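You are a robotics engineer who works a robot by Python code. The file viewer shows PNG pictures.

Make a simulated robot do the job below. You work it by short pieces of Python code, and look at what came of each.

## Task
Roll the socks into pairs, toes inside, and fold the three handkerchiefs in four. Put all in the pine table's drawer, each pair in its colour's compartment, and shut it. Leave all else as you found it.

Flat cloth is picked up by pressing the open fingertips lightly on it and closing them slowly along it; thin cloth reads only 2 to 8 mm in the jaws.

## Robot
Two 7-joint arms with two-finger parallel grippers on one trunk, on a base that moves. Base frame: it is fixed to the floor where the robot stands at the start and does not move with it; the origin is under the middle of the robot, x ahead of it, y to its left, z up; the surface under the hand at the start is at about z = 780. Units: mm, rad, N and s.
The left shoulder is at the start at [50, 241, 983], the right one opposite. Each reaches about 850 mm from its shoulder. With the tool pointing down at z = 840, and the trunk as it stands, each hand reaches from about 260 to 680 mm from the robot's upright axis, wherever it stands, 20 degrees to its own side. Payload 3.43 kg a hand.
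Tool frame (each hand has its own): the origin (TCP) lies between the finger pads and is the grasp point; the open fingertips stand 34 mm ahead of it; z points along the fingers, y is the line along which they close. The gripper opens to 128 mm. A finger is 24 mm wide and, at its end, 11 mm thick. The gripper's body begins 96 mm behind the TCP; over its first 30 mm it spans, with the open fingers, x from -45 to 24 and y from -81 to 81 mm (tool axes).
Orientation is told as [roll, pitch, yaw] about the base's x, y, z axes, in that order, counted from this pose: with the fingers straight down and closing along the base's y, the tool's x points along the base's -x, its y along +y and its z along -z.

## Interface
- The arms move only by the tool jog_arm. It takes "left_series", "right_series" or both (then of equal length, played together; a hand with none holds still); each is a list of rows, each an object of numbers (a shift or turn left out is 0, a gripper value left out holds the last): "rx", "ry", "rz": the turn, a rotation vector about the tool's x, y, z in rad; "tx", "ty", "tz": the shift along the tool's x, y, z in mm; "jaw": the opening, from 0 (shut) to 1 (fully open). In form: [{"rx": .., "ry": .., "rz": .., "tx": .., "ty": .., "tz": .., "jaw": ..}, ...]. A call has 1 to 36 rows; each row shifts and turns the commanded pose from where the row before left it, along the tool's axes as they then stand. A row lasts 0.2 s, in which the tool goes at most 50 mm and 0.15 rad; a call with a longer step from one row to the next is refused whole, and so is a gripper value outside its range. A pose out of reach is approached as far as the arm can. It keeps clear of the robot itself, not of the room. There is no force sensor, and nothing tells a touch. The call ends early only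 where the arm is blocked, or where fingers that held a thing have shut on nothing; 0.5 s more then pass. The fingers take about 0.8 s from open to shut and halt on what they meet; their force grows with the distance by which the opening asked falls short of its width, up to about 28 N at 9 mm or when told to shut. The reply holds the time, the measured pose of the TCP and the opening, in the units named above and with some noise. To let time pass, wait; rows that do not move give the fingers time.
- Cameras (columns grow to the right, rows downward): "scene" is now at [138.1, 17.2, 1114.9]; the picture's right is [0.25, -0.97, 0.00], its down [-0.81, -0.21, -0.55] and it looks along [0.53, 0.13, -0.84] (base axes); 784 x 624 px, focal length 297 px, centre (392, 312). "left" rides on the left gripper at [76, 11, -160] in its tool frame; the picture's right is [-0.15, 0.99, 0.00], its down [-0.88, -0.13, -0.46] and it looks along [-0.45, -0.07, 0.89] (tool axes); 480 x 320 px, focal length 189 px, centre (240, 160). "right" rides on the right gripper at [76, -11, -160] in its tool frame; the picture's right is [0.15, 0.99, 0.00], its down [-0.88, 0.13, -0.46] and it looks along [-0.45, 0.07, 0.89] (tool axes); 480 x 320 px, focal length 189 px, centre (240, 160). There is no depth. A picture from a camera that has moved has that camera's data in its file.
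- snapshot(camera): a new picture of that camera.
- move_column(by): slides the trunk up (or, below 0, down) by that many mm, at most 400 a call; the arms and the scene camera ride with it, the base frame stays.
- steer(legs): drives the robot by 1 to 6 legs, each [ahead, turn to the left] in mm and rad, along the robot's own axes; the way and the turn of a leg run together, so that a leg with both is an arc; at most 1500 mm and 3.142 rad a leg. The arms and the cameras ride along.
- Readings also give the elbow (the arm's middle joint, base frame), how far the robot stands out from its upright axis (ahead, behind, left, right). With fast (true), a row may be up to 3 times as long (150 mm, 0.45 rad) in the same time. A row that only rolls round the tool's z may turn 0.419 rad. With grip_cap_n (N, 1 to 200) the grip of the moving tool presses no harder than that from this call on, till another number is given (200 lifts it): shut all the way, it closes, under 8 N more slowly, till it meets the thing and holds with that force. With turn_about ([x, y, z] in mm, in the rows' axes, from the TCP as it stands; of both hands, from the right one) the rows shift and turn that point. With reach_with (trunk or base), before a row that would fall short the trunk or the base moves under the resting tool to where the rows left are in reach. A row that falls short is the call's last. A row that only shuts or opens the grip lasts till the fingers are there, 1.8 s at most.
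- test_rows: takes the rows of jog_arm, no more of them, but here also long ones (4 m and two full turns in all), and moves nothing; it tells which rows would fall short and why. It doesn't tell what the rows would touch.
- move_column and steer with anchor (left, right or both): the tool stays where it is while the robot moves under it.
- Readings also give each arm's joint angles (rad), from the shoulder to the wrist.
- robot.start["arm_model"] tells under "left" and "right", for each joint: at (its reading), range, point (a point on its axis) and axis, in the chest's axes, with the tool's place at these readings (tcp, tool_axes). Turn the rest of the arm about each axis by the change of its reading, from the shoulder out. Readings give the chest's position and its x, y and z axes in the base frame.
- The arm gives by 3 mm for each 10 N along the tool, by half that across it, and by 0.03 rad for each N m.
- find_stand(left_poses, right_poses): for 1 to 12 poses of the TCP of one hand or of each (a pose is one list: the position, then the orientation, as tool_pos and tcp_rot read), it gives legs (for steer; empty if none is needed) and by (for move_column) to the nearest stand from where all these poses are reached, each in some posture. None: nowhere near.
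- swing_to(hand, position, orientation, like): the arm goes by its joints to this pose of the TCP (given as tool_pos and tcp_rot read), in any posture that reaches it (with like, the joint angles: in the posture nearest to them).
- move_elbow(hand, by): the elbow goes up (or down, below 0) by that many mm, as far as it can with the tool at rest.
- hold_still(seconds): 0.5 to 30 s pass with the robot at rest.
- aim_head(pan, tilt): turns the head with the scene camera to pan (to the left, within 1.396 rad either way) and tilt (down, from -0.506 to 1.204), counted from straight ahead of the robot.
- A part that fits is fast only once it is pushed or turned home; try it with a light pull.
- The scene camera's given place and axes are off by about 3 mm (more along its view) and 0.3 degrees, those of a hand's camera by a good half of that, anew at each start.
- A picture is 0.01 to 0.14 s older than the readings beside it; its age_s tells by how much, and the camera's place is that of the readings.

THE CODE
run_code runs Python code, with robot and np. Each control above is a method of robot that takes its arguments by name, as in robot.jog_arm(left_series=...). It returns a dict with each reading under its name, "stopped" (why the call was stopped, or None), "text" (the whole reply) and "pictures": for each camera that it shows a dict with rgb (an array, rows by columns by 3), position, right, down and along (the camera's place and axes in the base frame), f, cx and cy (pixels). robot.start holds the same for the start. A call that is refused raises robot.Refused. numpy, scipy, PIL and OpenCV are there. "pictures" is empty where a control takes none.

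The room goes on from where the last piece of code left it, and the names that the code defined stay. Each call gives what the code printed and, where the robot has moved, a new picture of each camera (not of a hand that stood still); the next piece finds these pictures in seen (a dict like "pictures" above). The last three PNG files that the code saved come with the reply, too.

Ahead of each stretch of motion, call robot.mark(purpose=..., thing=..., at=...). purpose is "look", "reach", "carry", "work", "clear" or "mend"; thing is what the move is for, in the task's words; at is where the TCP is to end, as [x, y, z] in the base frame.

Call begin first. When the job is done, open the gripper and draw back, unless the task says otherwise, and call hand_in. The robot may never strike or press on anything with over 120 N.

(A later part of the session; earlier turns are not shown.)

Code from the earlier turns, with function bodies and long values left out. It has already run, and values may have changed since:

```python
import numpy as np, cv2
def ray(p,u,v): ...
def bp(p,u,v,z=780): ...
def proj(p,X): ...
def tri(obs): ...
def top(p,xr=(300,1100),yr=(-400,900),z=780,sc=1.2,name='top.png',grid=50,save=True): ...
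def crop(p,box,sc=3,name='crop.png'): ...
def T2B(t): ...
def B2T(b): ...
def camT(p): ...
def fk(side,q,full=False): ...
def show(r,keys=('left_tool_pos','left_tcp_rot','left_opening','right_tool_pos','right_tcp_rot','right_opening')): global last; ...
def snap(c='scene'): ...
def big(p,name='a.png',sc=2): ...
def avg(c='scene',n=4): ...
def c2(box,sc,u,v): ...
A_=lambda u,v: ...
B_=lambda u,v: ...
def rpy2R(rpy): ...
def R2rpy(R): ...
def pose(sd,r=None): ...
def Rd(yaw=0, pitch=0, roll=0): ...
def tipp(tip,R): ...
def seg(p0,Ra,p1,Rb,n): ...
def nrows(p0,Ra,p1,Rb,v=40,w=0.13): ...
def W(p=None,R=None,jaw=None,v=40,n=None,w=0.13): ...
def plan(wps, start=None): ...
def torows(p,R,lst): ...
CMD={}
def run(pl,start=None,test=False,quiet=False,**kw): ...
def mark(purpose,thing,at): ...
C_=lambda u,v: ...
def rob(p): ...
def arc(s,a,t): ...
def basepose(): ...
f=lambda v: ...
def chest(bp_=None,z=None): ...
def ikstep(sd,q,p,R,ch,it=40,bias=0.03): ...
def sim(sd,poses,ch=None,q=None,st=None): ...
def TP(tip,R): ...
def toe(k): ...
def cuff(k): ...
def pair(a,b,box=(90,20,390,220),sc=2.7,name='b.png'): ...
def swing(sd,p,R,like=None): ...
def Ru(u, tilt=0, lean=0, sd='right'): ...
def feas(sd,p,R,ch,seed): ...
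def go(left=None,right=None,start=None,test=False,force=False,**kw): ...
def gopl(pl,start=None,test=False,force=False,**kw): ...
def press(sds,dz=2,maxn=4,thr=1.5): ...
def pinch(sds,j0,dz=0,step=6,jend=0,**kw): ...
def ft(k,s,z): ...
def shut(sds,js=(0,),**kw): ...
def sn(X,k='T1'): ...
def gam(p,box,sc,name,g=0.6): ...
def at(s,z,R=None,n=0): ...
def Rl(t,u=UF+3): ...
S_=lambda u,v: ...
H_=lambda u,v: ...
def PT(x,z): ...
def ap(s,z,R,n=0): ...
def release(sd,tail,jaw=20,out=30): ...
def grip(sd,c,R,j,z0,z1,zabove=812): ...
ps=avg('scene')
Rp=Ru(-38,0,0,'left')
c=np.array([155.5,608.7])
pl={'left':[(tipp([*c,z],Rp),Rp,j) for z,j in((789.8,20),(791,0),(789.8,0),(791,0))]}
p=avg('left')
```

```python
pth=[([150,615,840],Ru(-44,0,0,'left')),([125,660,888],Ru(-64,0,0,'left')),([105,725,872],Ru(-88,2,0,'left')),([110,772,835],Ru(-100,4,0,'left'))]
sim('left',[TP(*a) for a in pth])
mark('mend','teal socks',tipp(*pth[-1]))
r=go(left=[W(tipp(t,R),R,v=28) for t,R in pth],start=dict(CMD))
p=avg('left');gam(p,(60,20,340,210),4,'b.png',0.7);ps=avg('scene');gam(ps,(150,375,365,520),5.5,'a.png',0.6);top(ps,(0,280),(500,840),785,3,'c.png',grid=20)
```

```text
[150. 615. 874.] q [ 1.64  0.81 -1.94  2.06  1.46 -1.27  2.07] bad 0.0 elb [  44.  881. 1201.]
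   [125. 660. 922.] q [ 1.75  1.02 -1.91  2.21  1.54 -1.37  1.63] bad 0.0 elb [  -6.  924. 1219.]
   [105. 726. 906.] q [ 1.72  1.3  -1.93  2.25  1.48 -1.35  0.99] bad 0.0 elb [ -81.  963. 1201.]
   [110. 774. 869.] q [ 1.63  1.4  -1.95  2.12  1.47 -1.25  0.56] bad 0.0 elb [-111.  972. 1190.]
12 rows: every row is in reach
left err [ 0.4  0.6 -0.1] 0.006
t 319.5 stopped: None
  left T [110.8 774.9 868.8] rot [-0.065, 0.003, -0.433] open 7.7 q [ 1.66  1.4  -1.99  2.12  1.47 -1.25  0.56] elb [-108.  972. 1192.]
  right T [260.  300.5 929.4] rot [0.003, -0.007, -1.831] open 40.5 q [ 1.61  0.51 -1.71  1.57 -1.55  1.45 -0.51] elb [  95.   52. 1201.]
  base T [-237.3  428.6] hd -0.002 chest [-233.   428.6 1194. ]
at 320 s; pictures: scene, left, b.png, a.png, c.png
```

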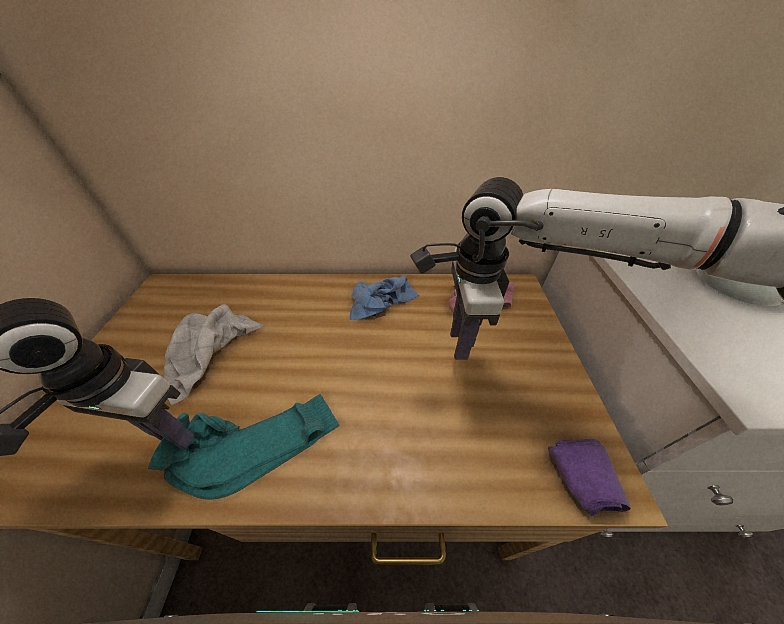

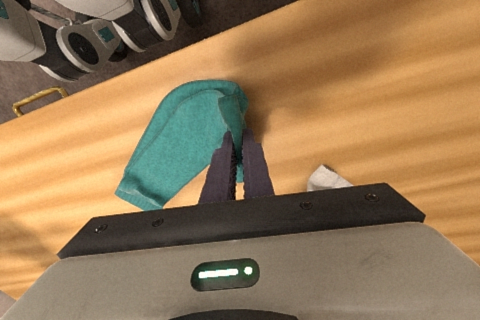

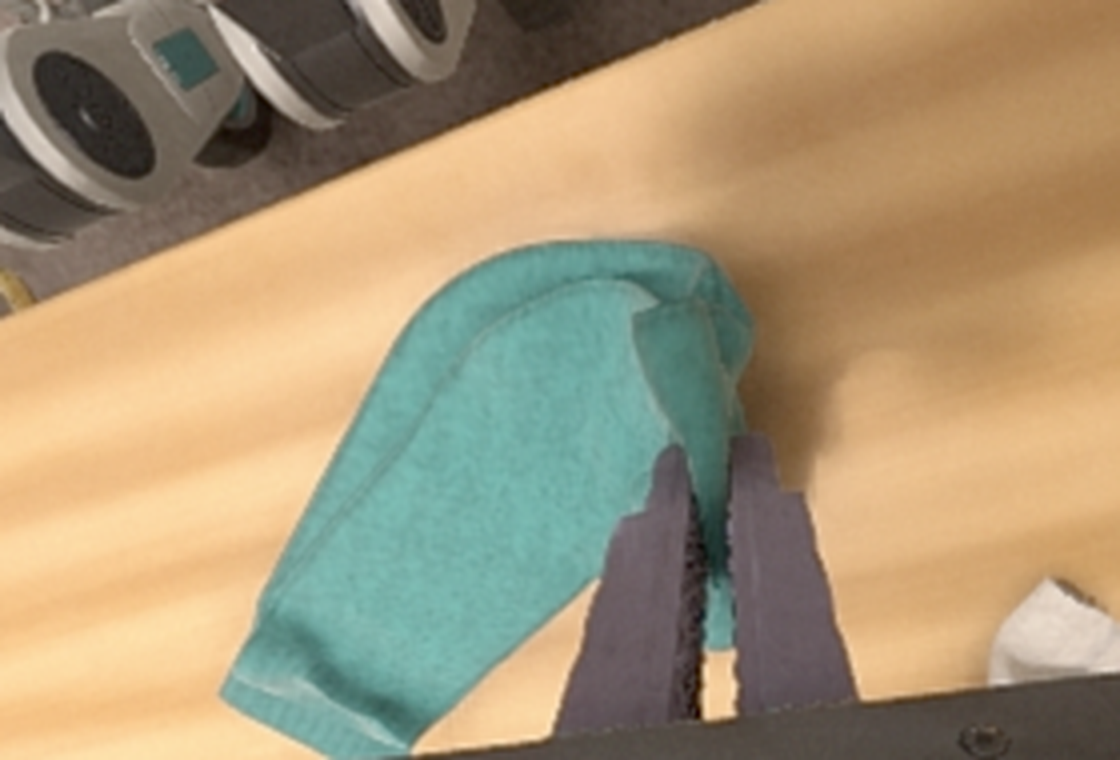

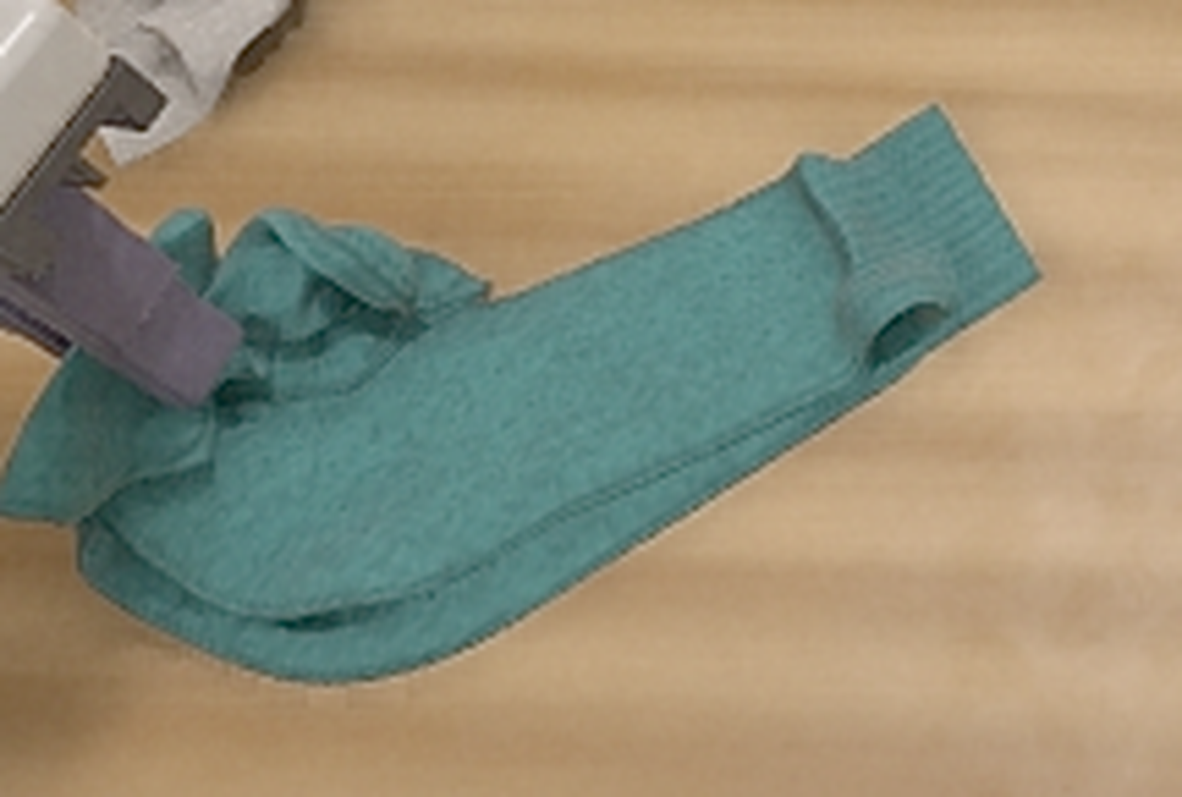

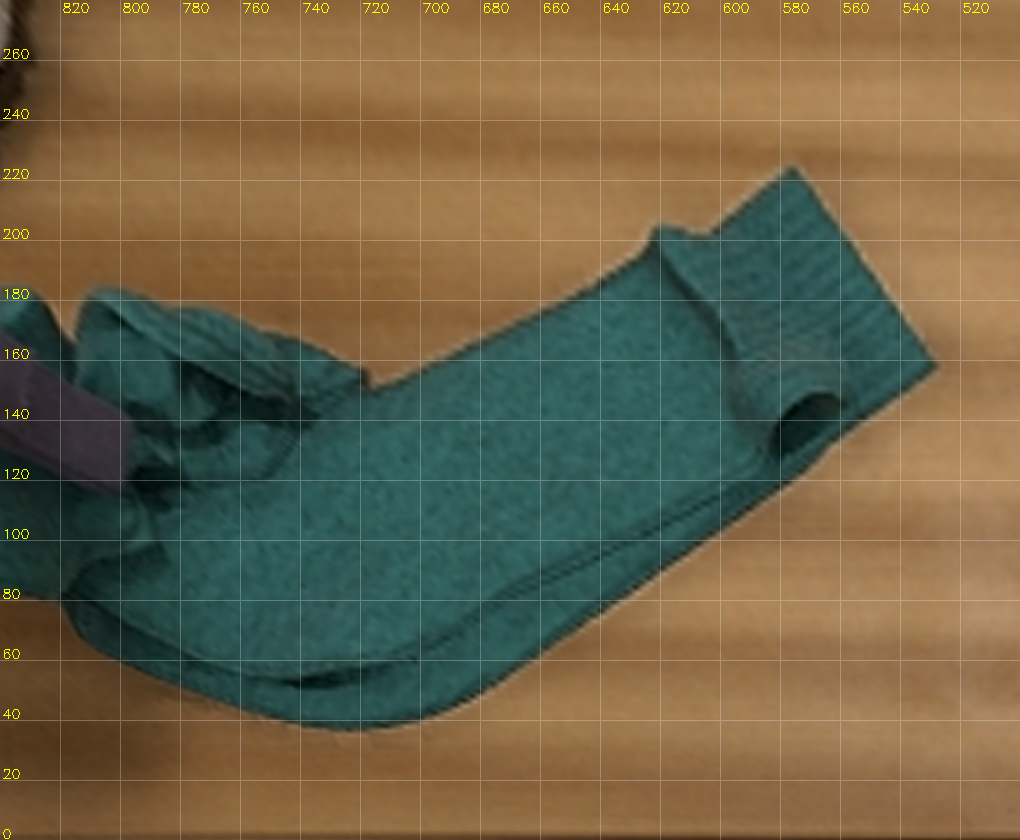

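```python
Rq=Ru(-102,14,0,'left')
pth=[([112,800,815],Ru(-102,8,0,'left')),([114,818,797],Rq)]
mark('mend','teal socks',tipp(*pth[-1]))
Rn=Ru(-100,0,0,'left')
r=go(left=[W(tipp(t,R),R,v=20) for t,R in pth]+[W(tipp([114,819,798.5],Rq),Rq,50,n=2),W(tipp([115,826,830],Rq),Rq,56,v=14),W(tipp([122,800,865],Rn),Rn,44)],start=dict(CMD))
p=avg('left');gam(p,(100,20,340,210),4.5,'b.png',0.7);ps=avg('scene');gam(ps,(100,375,345,520),4.5,'a.png',0.6);top(p,(0,280),(600,920),790,3,'c.png',grid=20)
```

```text
11 rows: every row is in reach
left err [0.9 0.3 1.1] 0.005
t 322.9 stopped: None
  left T [122.9 800.3 900.1] rot [0.005, 0.0, -0.433] open 44.4 q [ 1.68  1.42 -1.89  2.11  1.47 -1.38  0.52] elb [-115.  973. 1195.]
  right T [260.  300.6 929.3] rot [0.002, -0.007, -1.831] open 40.5 q [ 1.61  0.51 -1.71  1.57 -1.55  1.45 -0.51] elb [  95.   52. 1201.]
  base T [-237.3  428.6] hd -0.002 chest [-233.   428.7 1194. ]
at 323 s; pictures: scene, left, b.png, a.png, c.png
```

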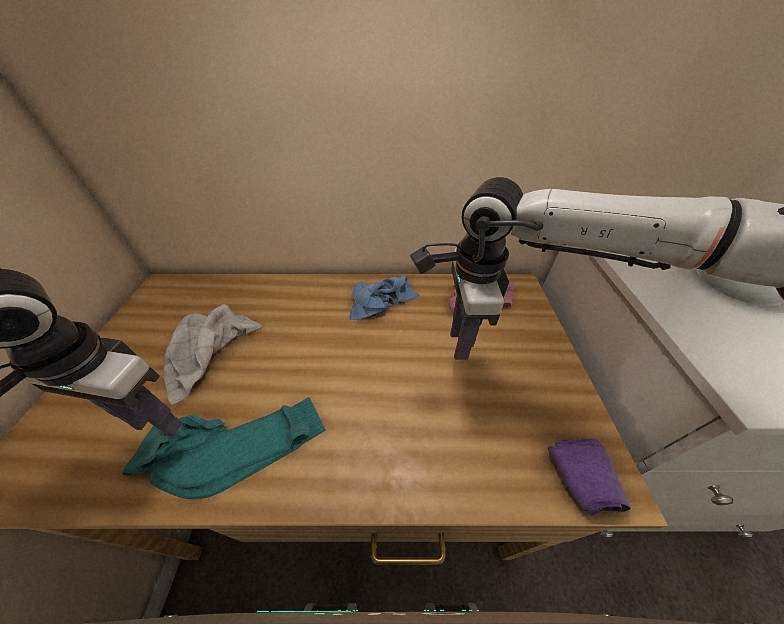

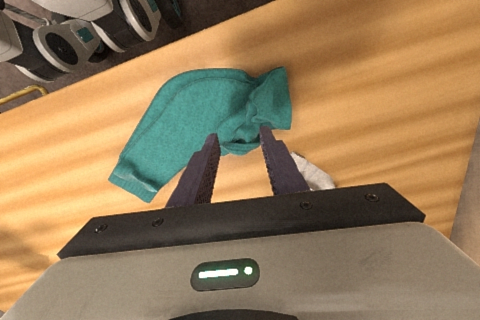

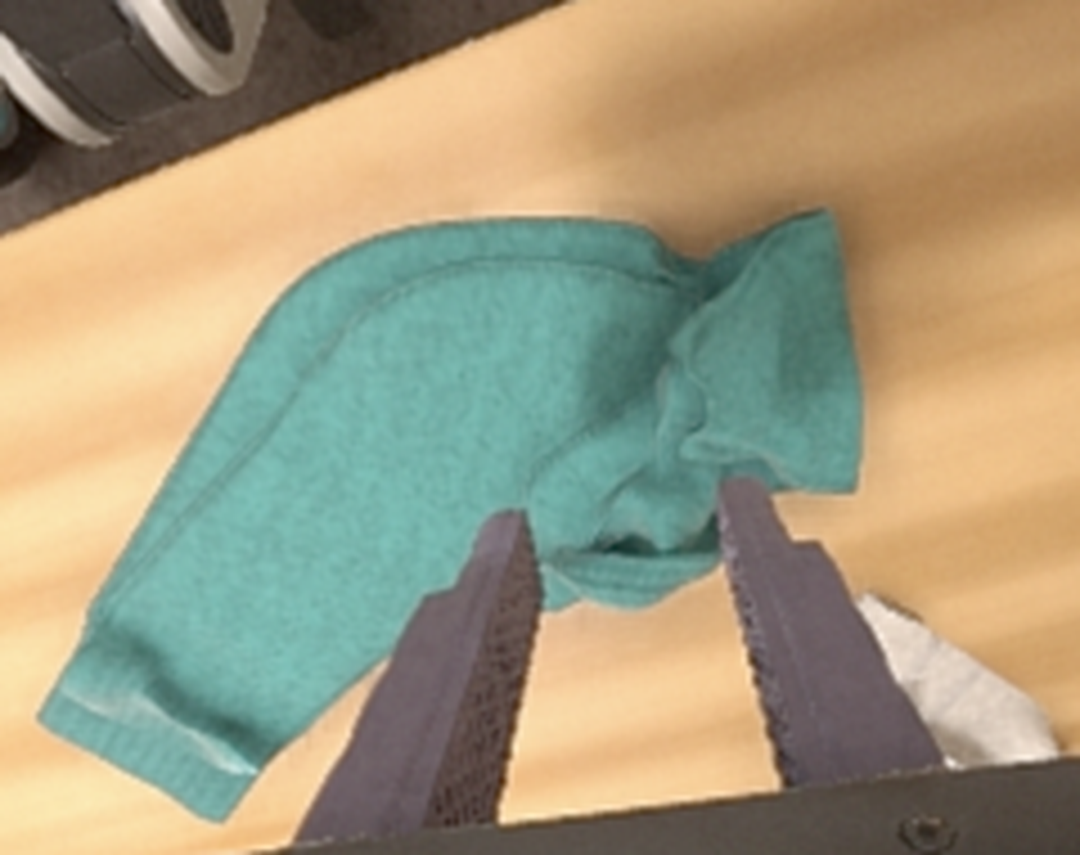

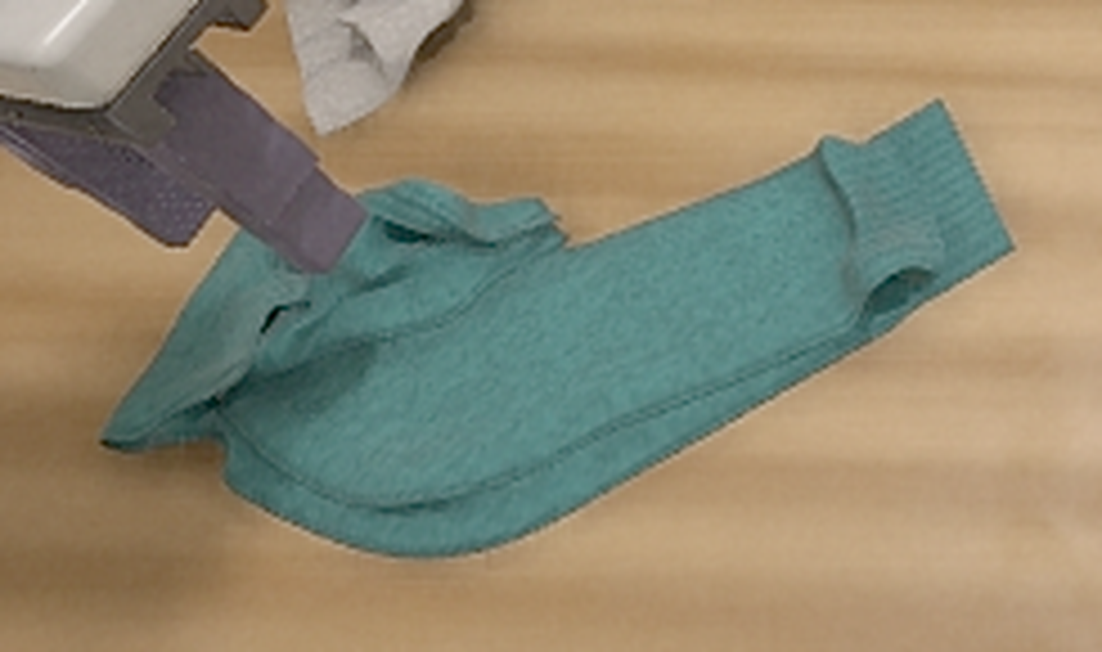

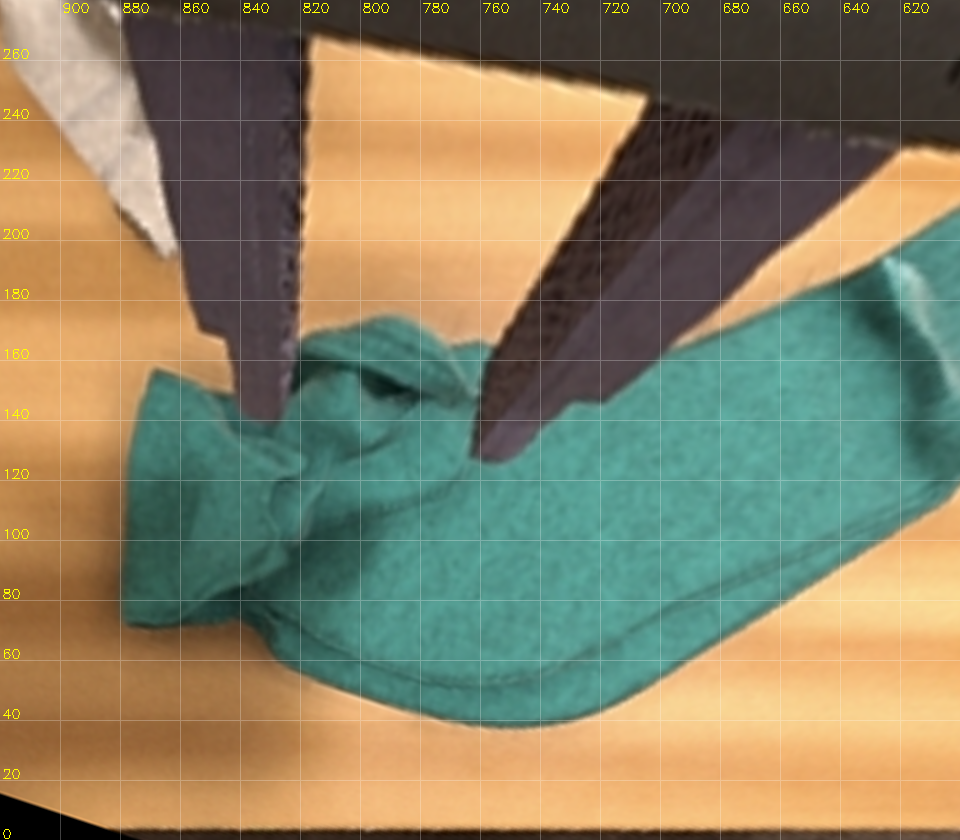

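```python
print(bp(ps,222,422,792).round(),bp(ps,203,444,788).round())
Rp=Ru(-66,0,0,'left')
mark('reach','teal socks',tipp([150,748,790],Rp))
r=go(left=[W(tipp([150,748,835],Rp),Rp,40,v=25)],start=dict(CMD))
p=avg('left');gam(p,(150,50,330,200),6,'b.png',0.7);ps=avg('scene');gam(ps,(110,385,260,505),7,'a.png',0.6);top(p,(60,220),(680,900),792,4.5,'c.png',grid=20)
```

```text
[162. 749. 792.] [123. 770. 788.]
5 rows: every row is in reach
left err [ 0.3  0.2 -0.1] 0.005
t 324.3 stopped: None
  left T [150.3 748.2 868.9] rot [0.005, 0.0, 0.164] open 40.3 q [ 1.57  1.21 -1.87  2.04  1.43 -1.31  1.28] elb [ -53.  952. 1188.]
  right T [260.  300.5 929.4] rot [0.003, -0.007, -1.831] open 40.5 q [ 1.61  0.51 -1.71  1.57 -1.55  1.45 -0.51] elb [  95.   52. 1201.]
  base T [-237.3  428.6] hd -0.002 chest [-233.1  428.7 1194. ]
at 324 s; pictures: scene, left, b.png, a.png, c.png
```

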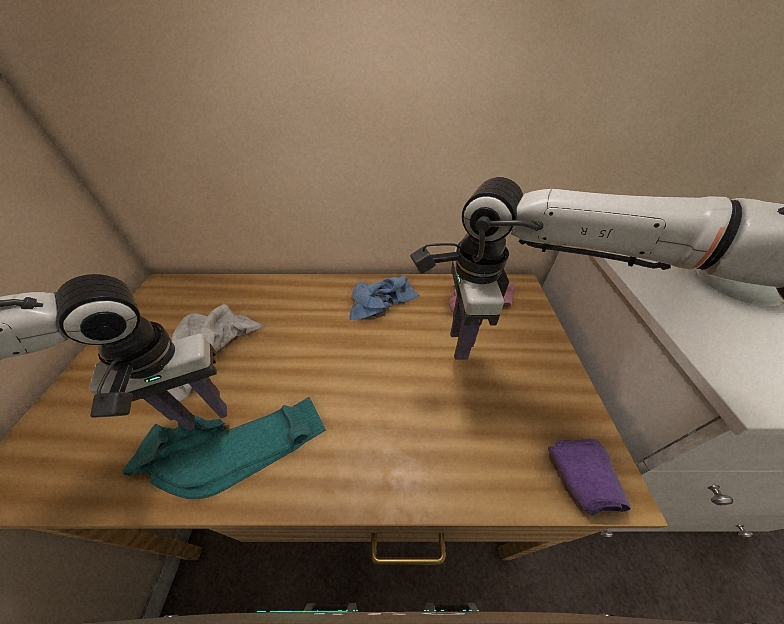

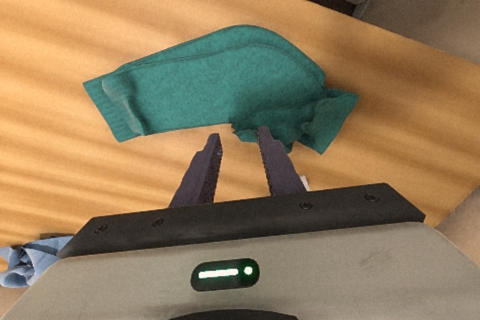

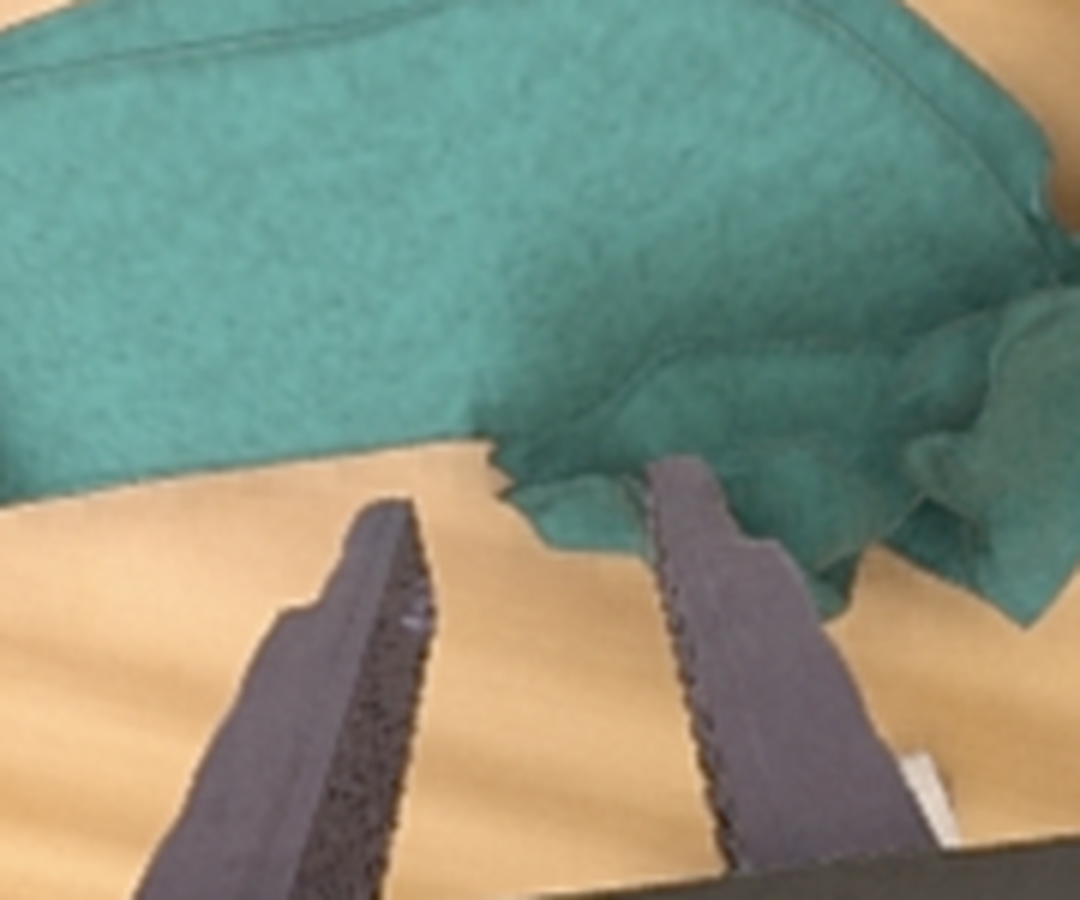

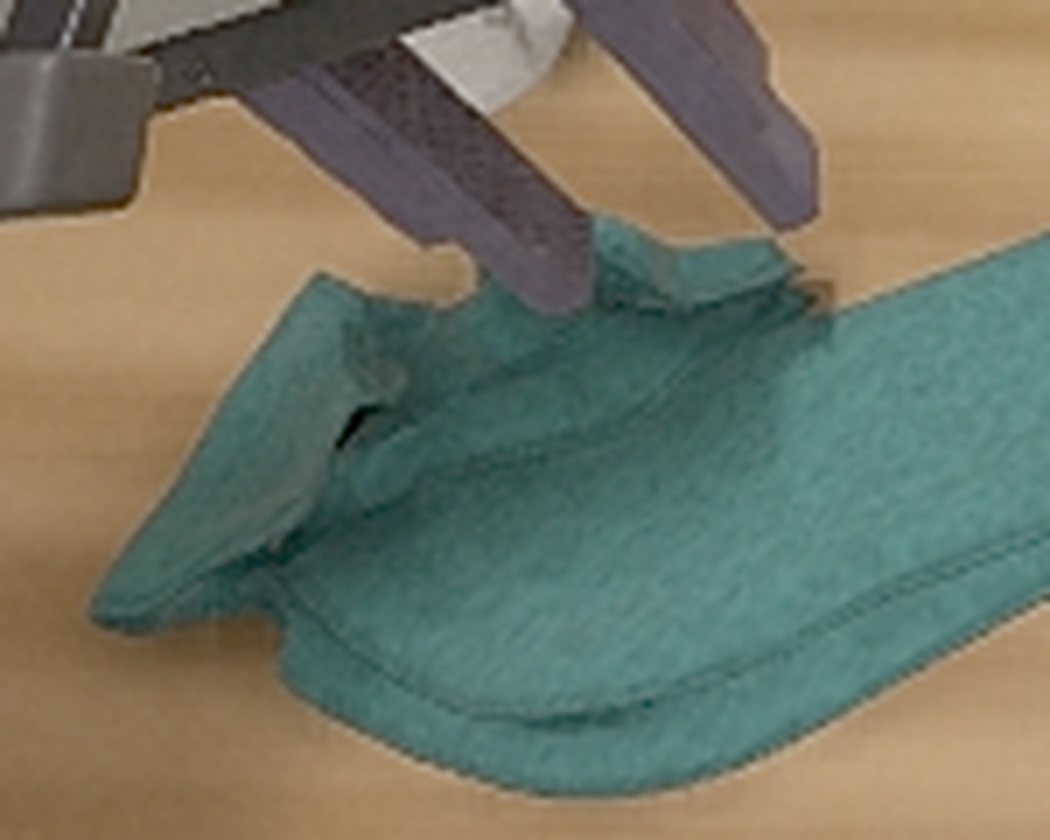

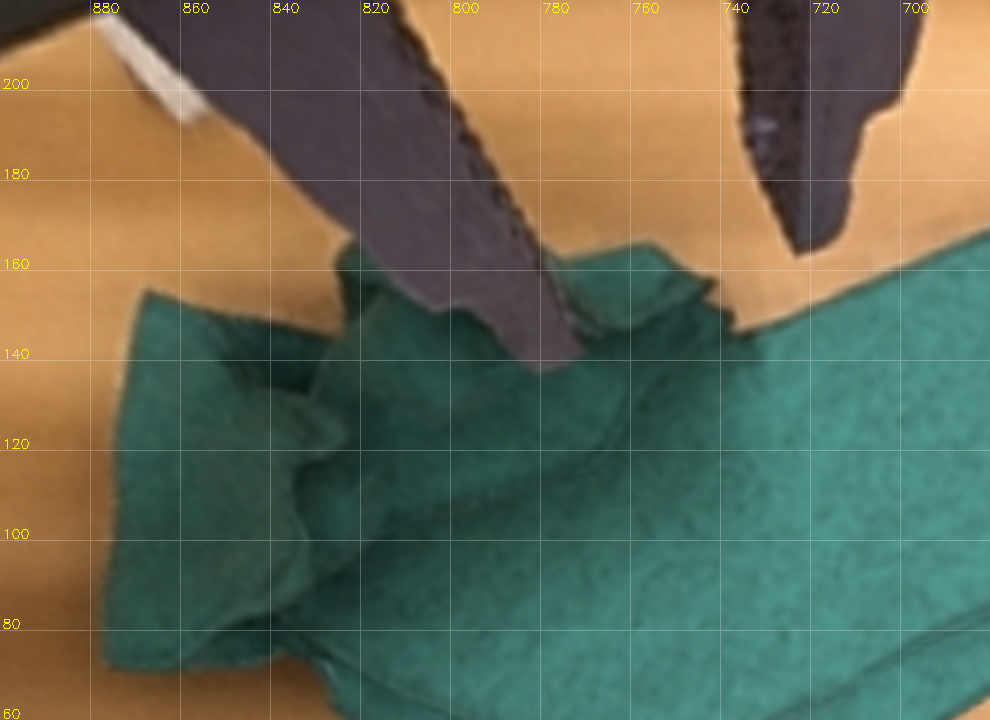

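```python
Rp=Ru(-73,0,0,'left')
c=np.array([153,751.])
r=go(left=[W(tipp([*c,786.5],Rp),Rp,38,v=14)],start=dict(CMD))
p=avg('left');gam(p,(150,50,330,210),6,'a.png',0.7)
pl={'left':[(tipp([*c,z],Rp),Rp,j) for z,j in((785.2,20),(786.5,0),(785.2,0),(786.5,0))]}
r=run(pl,start=dict(CMD))
if last['left_opening']>1.5:
    pth=[([148,760,825],Ru(-78,0,0,'left')),([135,800,868],Ru(-86,0,0,'left')),([122,860,862],Ru(-94,0,0,'left')),([118,905,826],Ru(-96,2,0,'left'))]
    sim('left',[TP(*a) for a in pth])
    mark('mend','teal socks',tipp(*pth[-1]))
    r=go(left=[W(tipp(t,R),R,v=28) for t,R in pth],start=dict(CMD))
p=avg('left');gam(p,(100,20,340,210),4.5,'b.png',0.7);ps=avg('scene');gam(ps,(40,375,300,520),4.5,'c.png',0.6)
```

```text
4 rows: every row is in reach
left err [0.5 0.4 1.1] 0.007
t 325.6 stopped: None
  left T [153.5 751.4 821.6] rot [0.007, 0.002, 0.04] open 37.4 q [ 1.47  1.16 -1.91  1.96  1.35 -1.2   1.15] elb [ -42.  947. 1173.]
  right T [259.9 300.4 929.4] rot [0.003, -0.007, -1.831] open 40.5 q [ 1.61  0.51 -1.71  1.57 -1.55  1.45 -0.51] elb [  95.   52. 1201.]
  base T [-237.3  428.6] hd -0.002 chest [-233.1  428.6 1194. ]
left err [0.2 0.3 0.5] 0.004
t 326.9 stopped: None
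  left T [153.2 751.3 821. ] rot [0.004, 0.002, 0.04] open 0.0 q [ 1.46  1.17 -1.9   1.96  1.35 -1.2   1.15] elb [ -43.  946. 1172.]
  right T [259.9 300.4 929.3] rot [0.003, -0.007, -1.831] open 40.5 q [ 1.61  0.51 -1.71  1.57 -1.55  1.45 -0.51] elb [  95.   52. 1201.]
  base T [-237.3  428.6] hd -0.002 chest [-233.   428.6 1194. ]
at 327 s; pictures: scene, left, a.png, b.png, c.png
```

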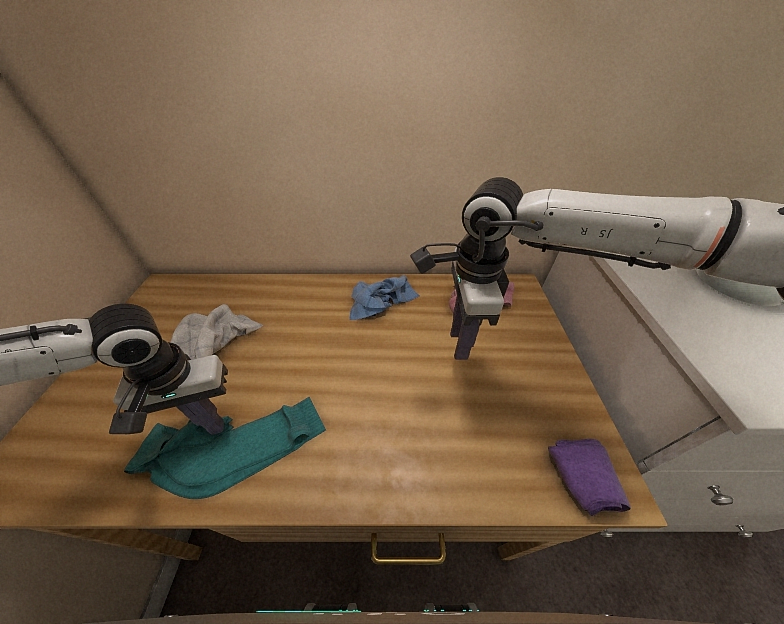

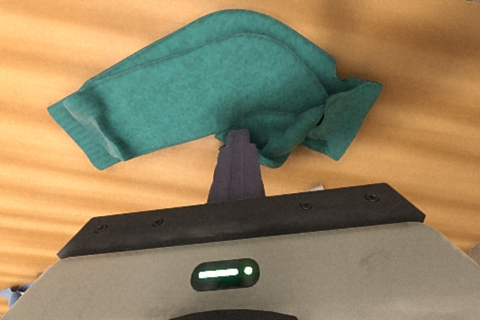

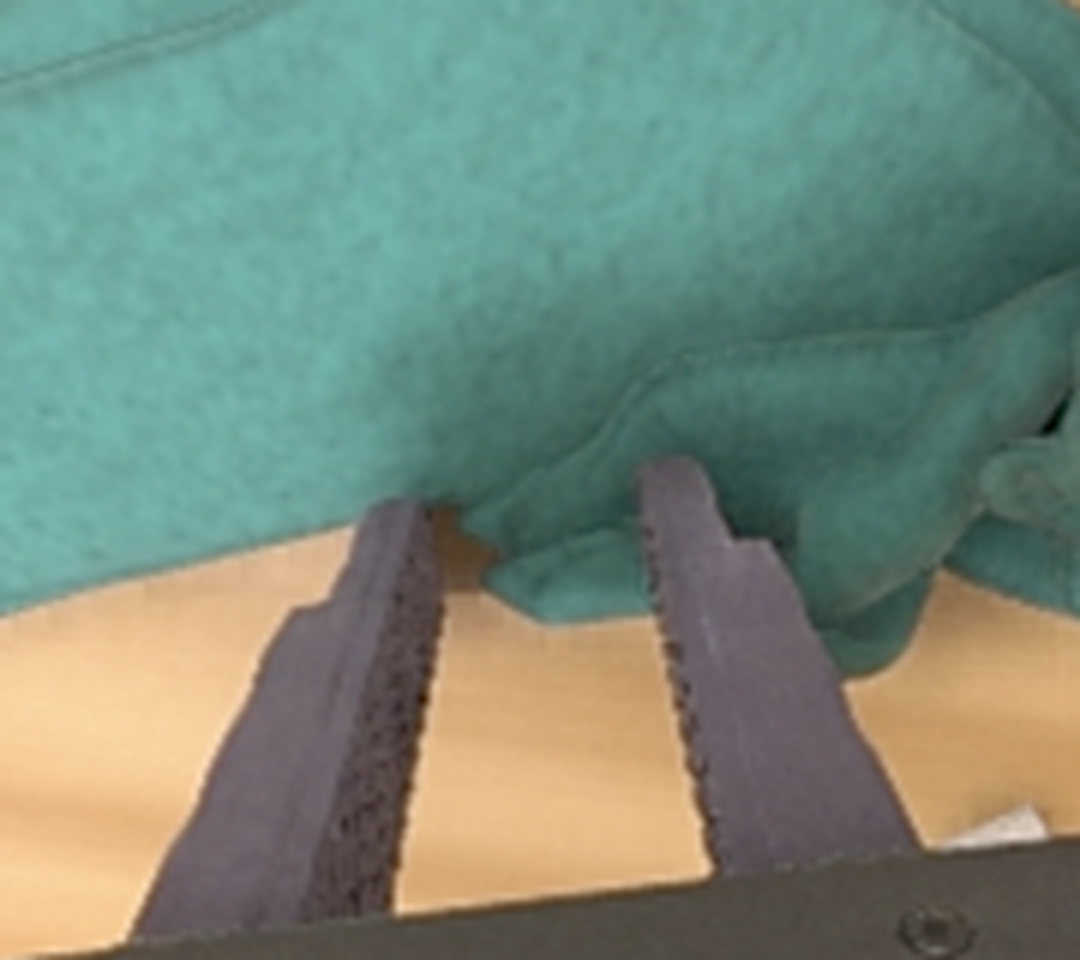

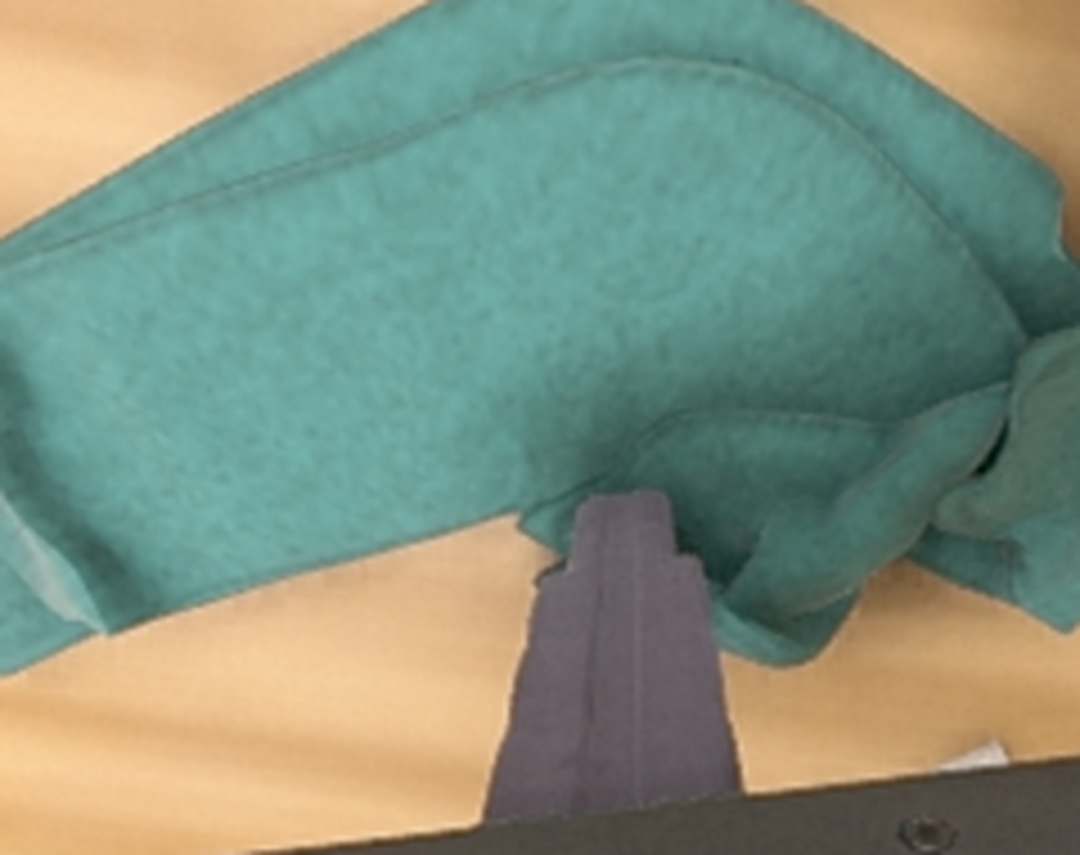

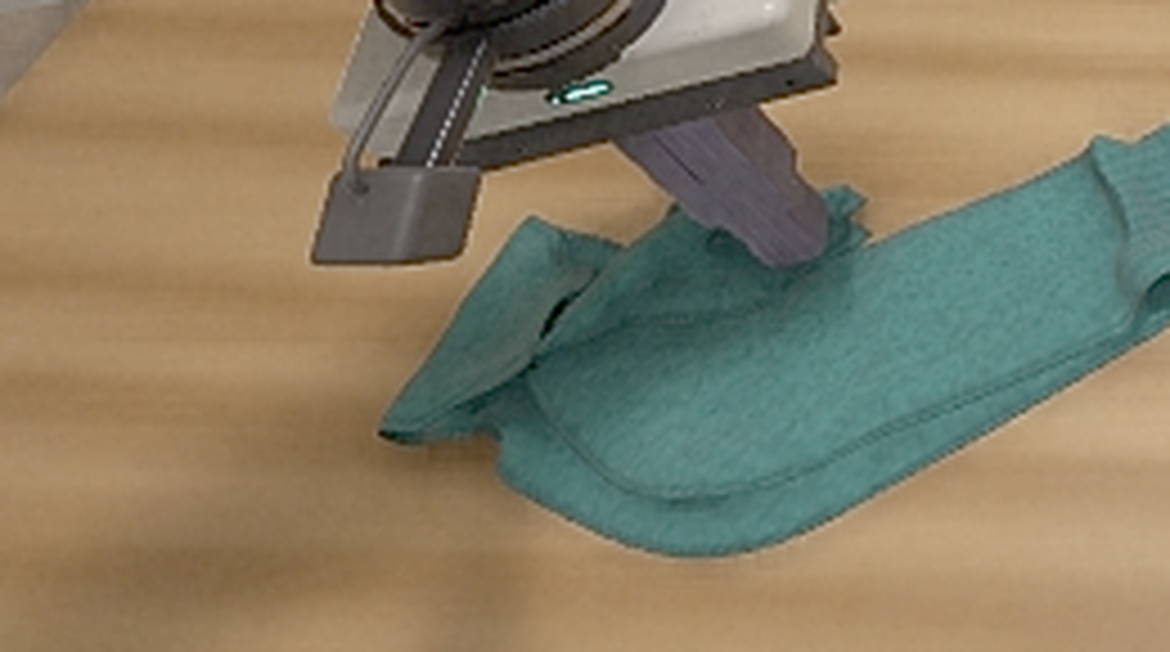

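```python
top(p,(110,200),(690,800),785,8,'c.png',grid=10)
Rq=Ru(-73,-4,0,'left')
c=np.array([162,743.])
mark('mend','teal socks',tipp([*c,782],Rq))
r=go(left=[W(tipp([155,749,806],Rp),Rp,20,v=12),W(tipp([*c,804],Rq),Rq,44,n=2),W(tipp([*c,782.2],Rq),Rq,44,v=10)],start=dict(CMD))
p=avg('left');gam(p,(150,50,330,210),6,'a.png',0.7)
```

```text
7 rows: every row is in reach
left err [1.2 0.2 1.2] 0.004
t 328.6 stopped: None
  left T [163.9 741.  817.3] rot [0.073, 0.003, 0.04] open 44.0 q [ 1.47  1.06 -1.92  1.92  1.34 -1.25  1.21] elb [ -15.  930. 1171.]
  right T [259.8 300.4 929.6] rot [0.003, -0.005, -1.831] open 40.5 q [ 1.61  0.51 -1.71  1.57 -1.55  1.45 -0.51] elb [  95.   52. 1201.]
  base T [-237.3  428.6] hd -0.002 chest [-233.2  428.5 1194.6]
at 329 s; pictures: scene, left, c.png, a.png
```

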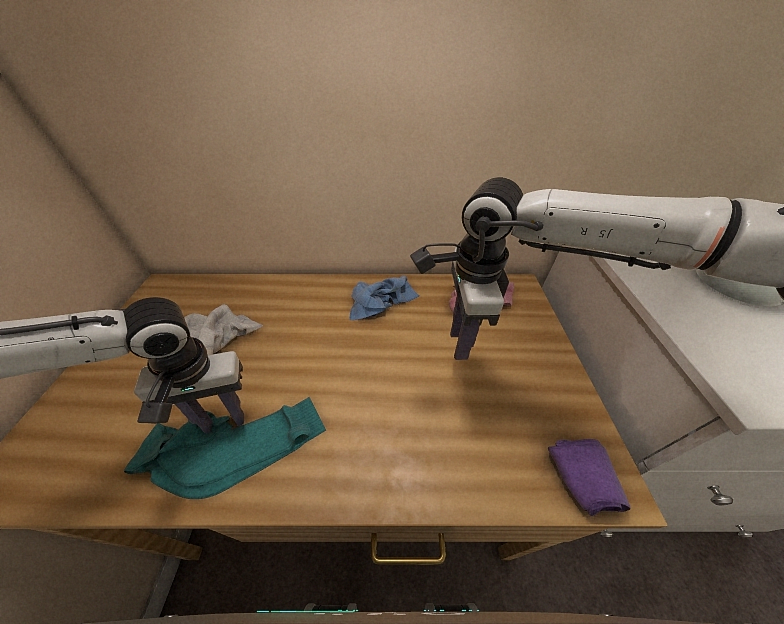

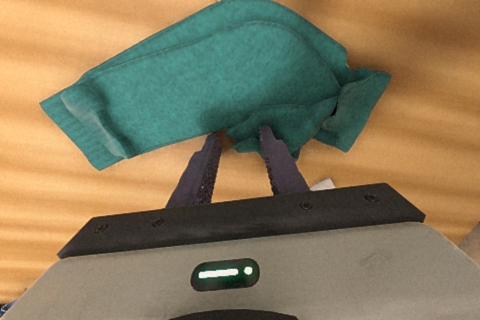

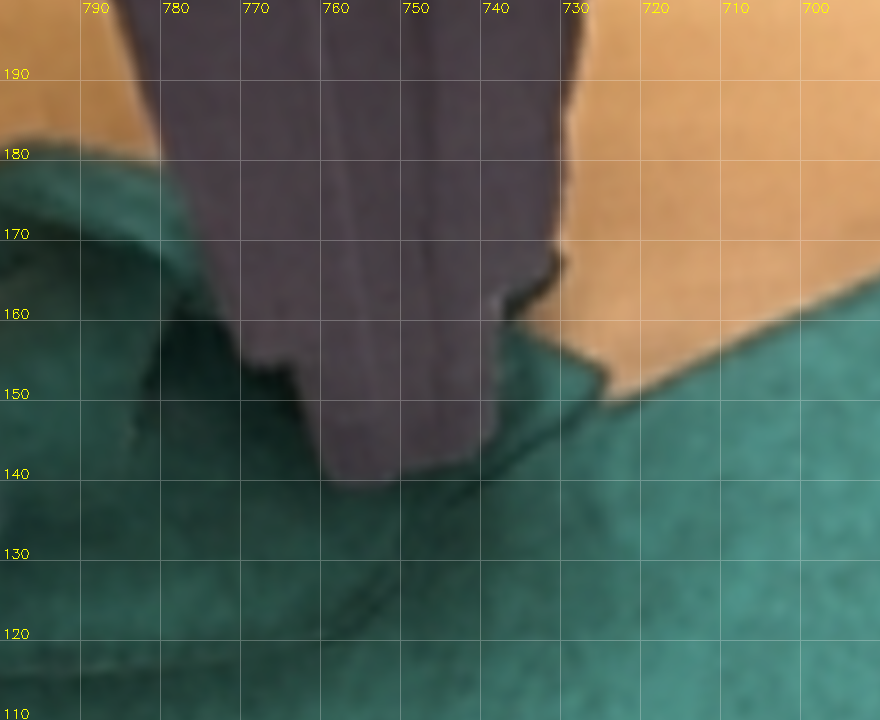

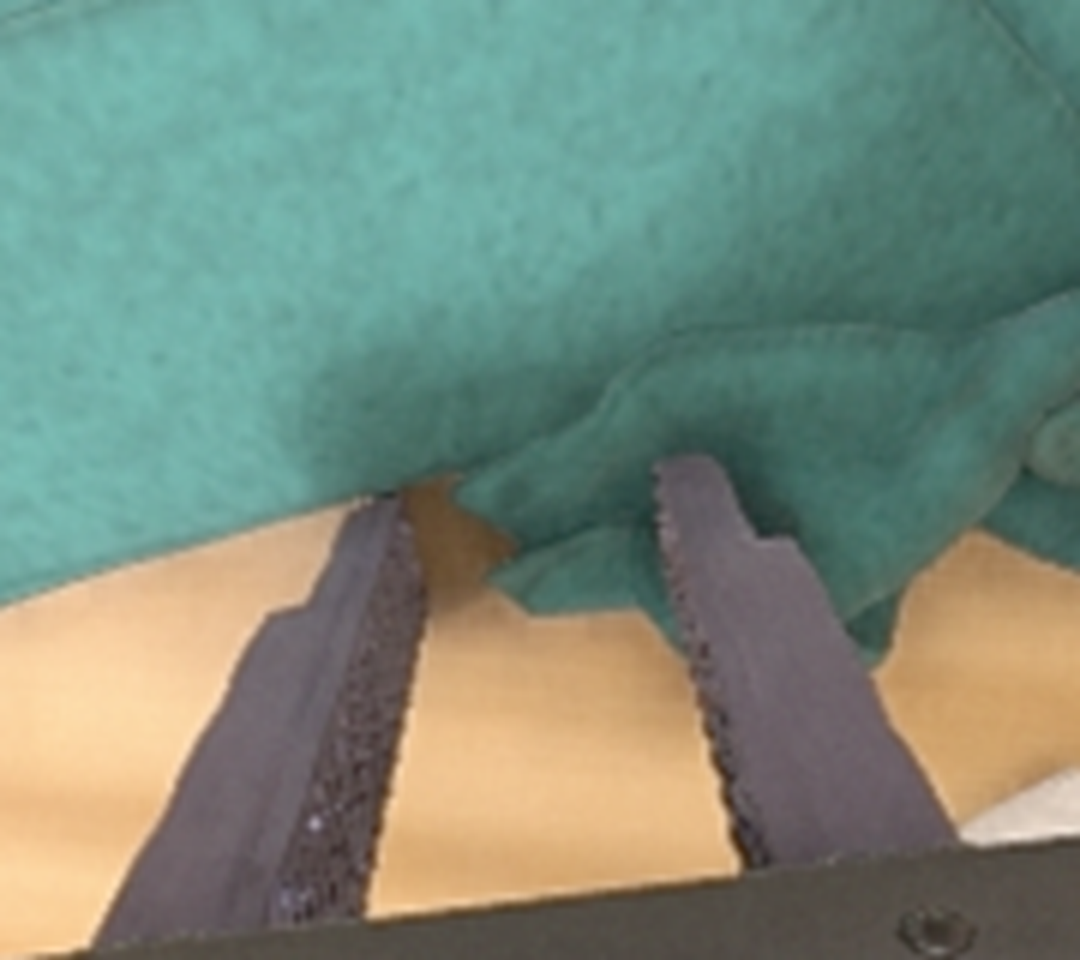

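```python
pl={'left':[(tipp([*c,z],Rq),Rq,j) for z,j in((781,26),(779.8,0),(781,0),(779.8,0),(781,0))]}
r=run(pl,start=dict(CMD))
p=avg('left');gam(p,(150,50,330,210),6,'a.png',0.7)
if last['left_opening']>1.5:
    pth=[([156,752,825],Ru(-78,0,0,'left')),([140,800,872],Ru(-86,0,0,'left')),([124,860,866],Ru(-94,0,0,'left')),([118,905,830],Ru(-96,2,0,'left'))]
    sim('left',[TP(*a) for a in pth])
    mark('mend','teal socks',tipp(*pth[-1]))
    r=go(left=[W(tipp(t,R),R,v=28) for t,R in pth],start=dict(CMD))
p=avg('left');gam(p,(100,20,340,210),4.5,'b.png',0.7);ps=avg('scene');gam(ps,(40,375,300,520),4.5,'c.png',0.6)
```

```text
left err [1.5 0.6 3.2] 0.007
t 330.5 stopped: None
  left T [164.2 741.4 818.1] rot [0.07, -0.007, 0.042] open 6.0 q [ 1.47  1.07 -1.92  1.93  1.33 -1.25  1.22] elb [ -17.  931. 1171.]
  right T [259.8 300.3 929.4] rot [0.003, -0.005, -1.831] open 40.5 q [ 1.61  0.51 -1.71  1.57 -1.55  1.45 -0.51] elb [  95.   52. 1201.]
  base T [-237.3  428.6] hd -0.002 chest [-233.3  428.5 1194.5]
   [156. 752. 859.] q [ 1.54  1.19 -1.87  2.    1.42 -1.28  1.04] bad 0.0 elb [ -51.  951. 1185.]
   [140. 800. 906.] q [ 1.63  1.37 -1.82  2.04  1.5  -1.4   0.75] bad 0.0 elb [-103.  970. 1195.]
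   [124. 860. 900.] q [ 1.61  1.52 -1.81  1.99  1.49 -1.39  0.41] bad 0.0 elb [-147.  978. 1191.]
   [118. 906. 864.] q [ 1.54  1.56 -1.84  1.85  1.52 -1.27  0.18] bad 0.0 elb [-161.  979. 1188.]
11 rows: every row is in reach
left err [0.3 1.1 1. ] 0.007
t 333.2 stopped: None
  left T [118.4 907.3 865. ] rot [-0.031, -0.003, -0.366] open 3.1 q [ 1.54  1.58 -1.82  1.86  1.52 -1.29  0.18] elb [-163.  980. 1183.]
  right T [259.8 300.5 929.5] rot [0.003, -0.005, -1.831] open 40.5 q [ 1.61  0.51 -1.7   1.58 -1.54  1.46 -0.51] elb [  95.   52. 1198.]
  base T [-237.3  428.6] hd -0.002 chest [-233.2  428.7 1188.9]
at 333 s; pictures: scene, left, a.png, b.png, c.png
```

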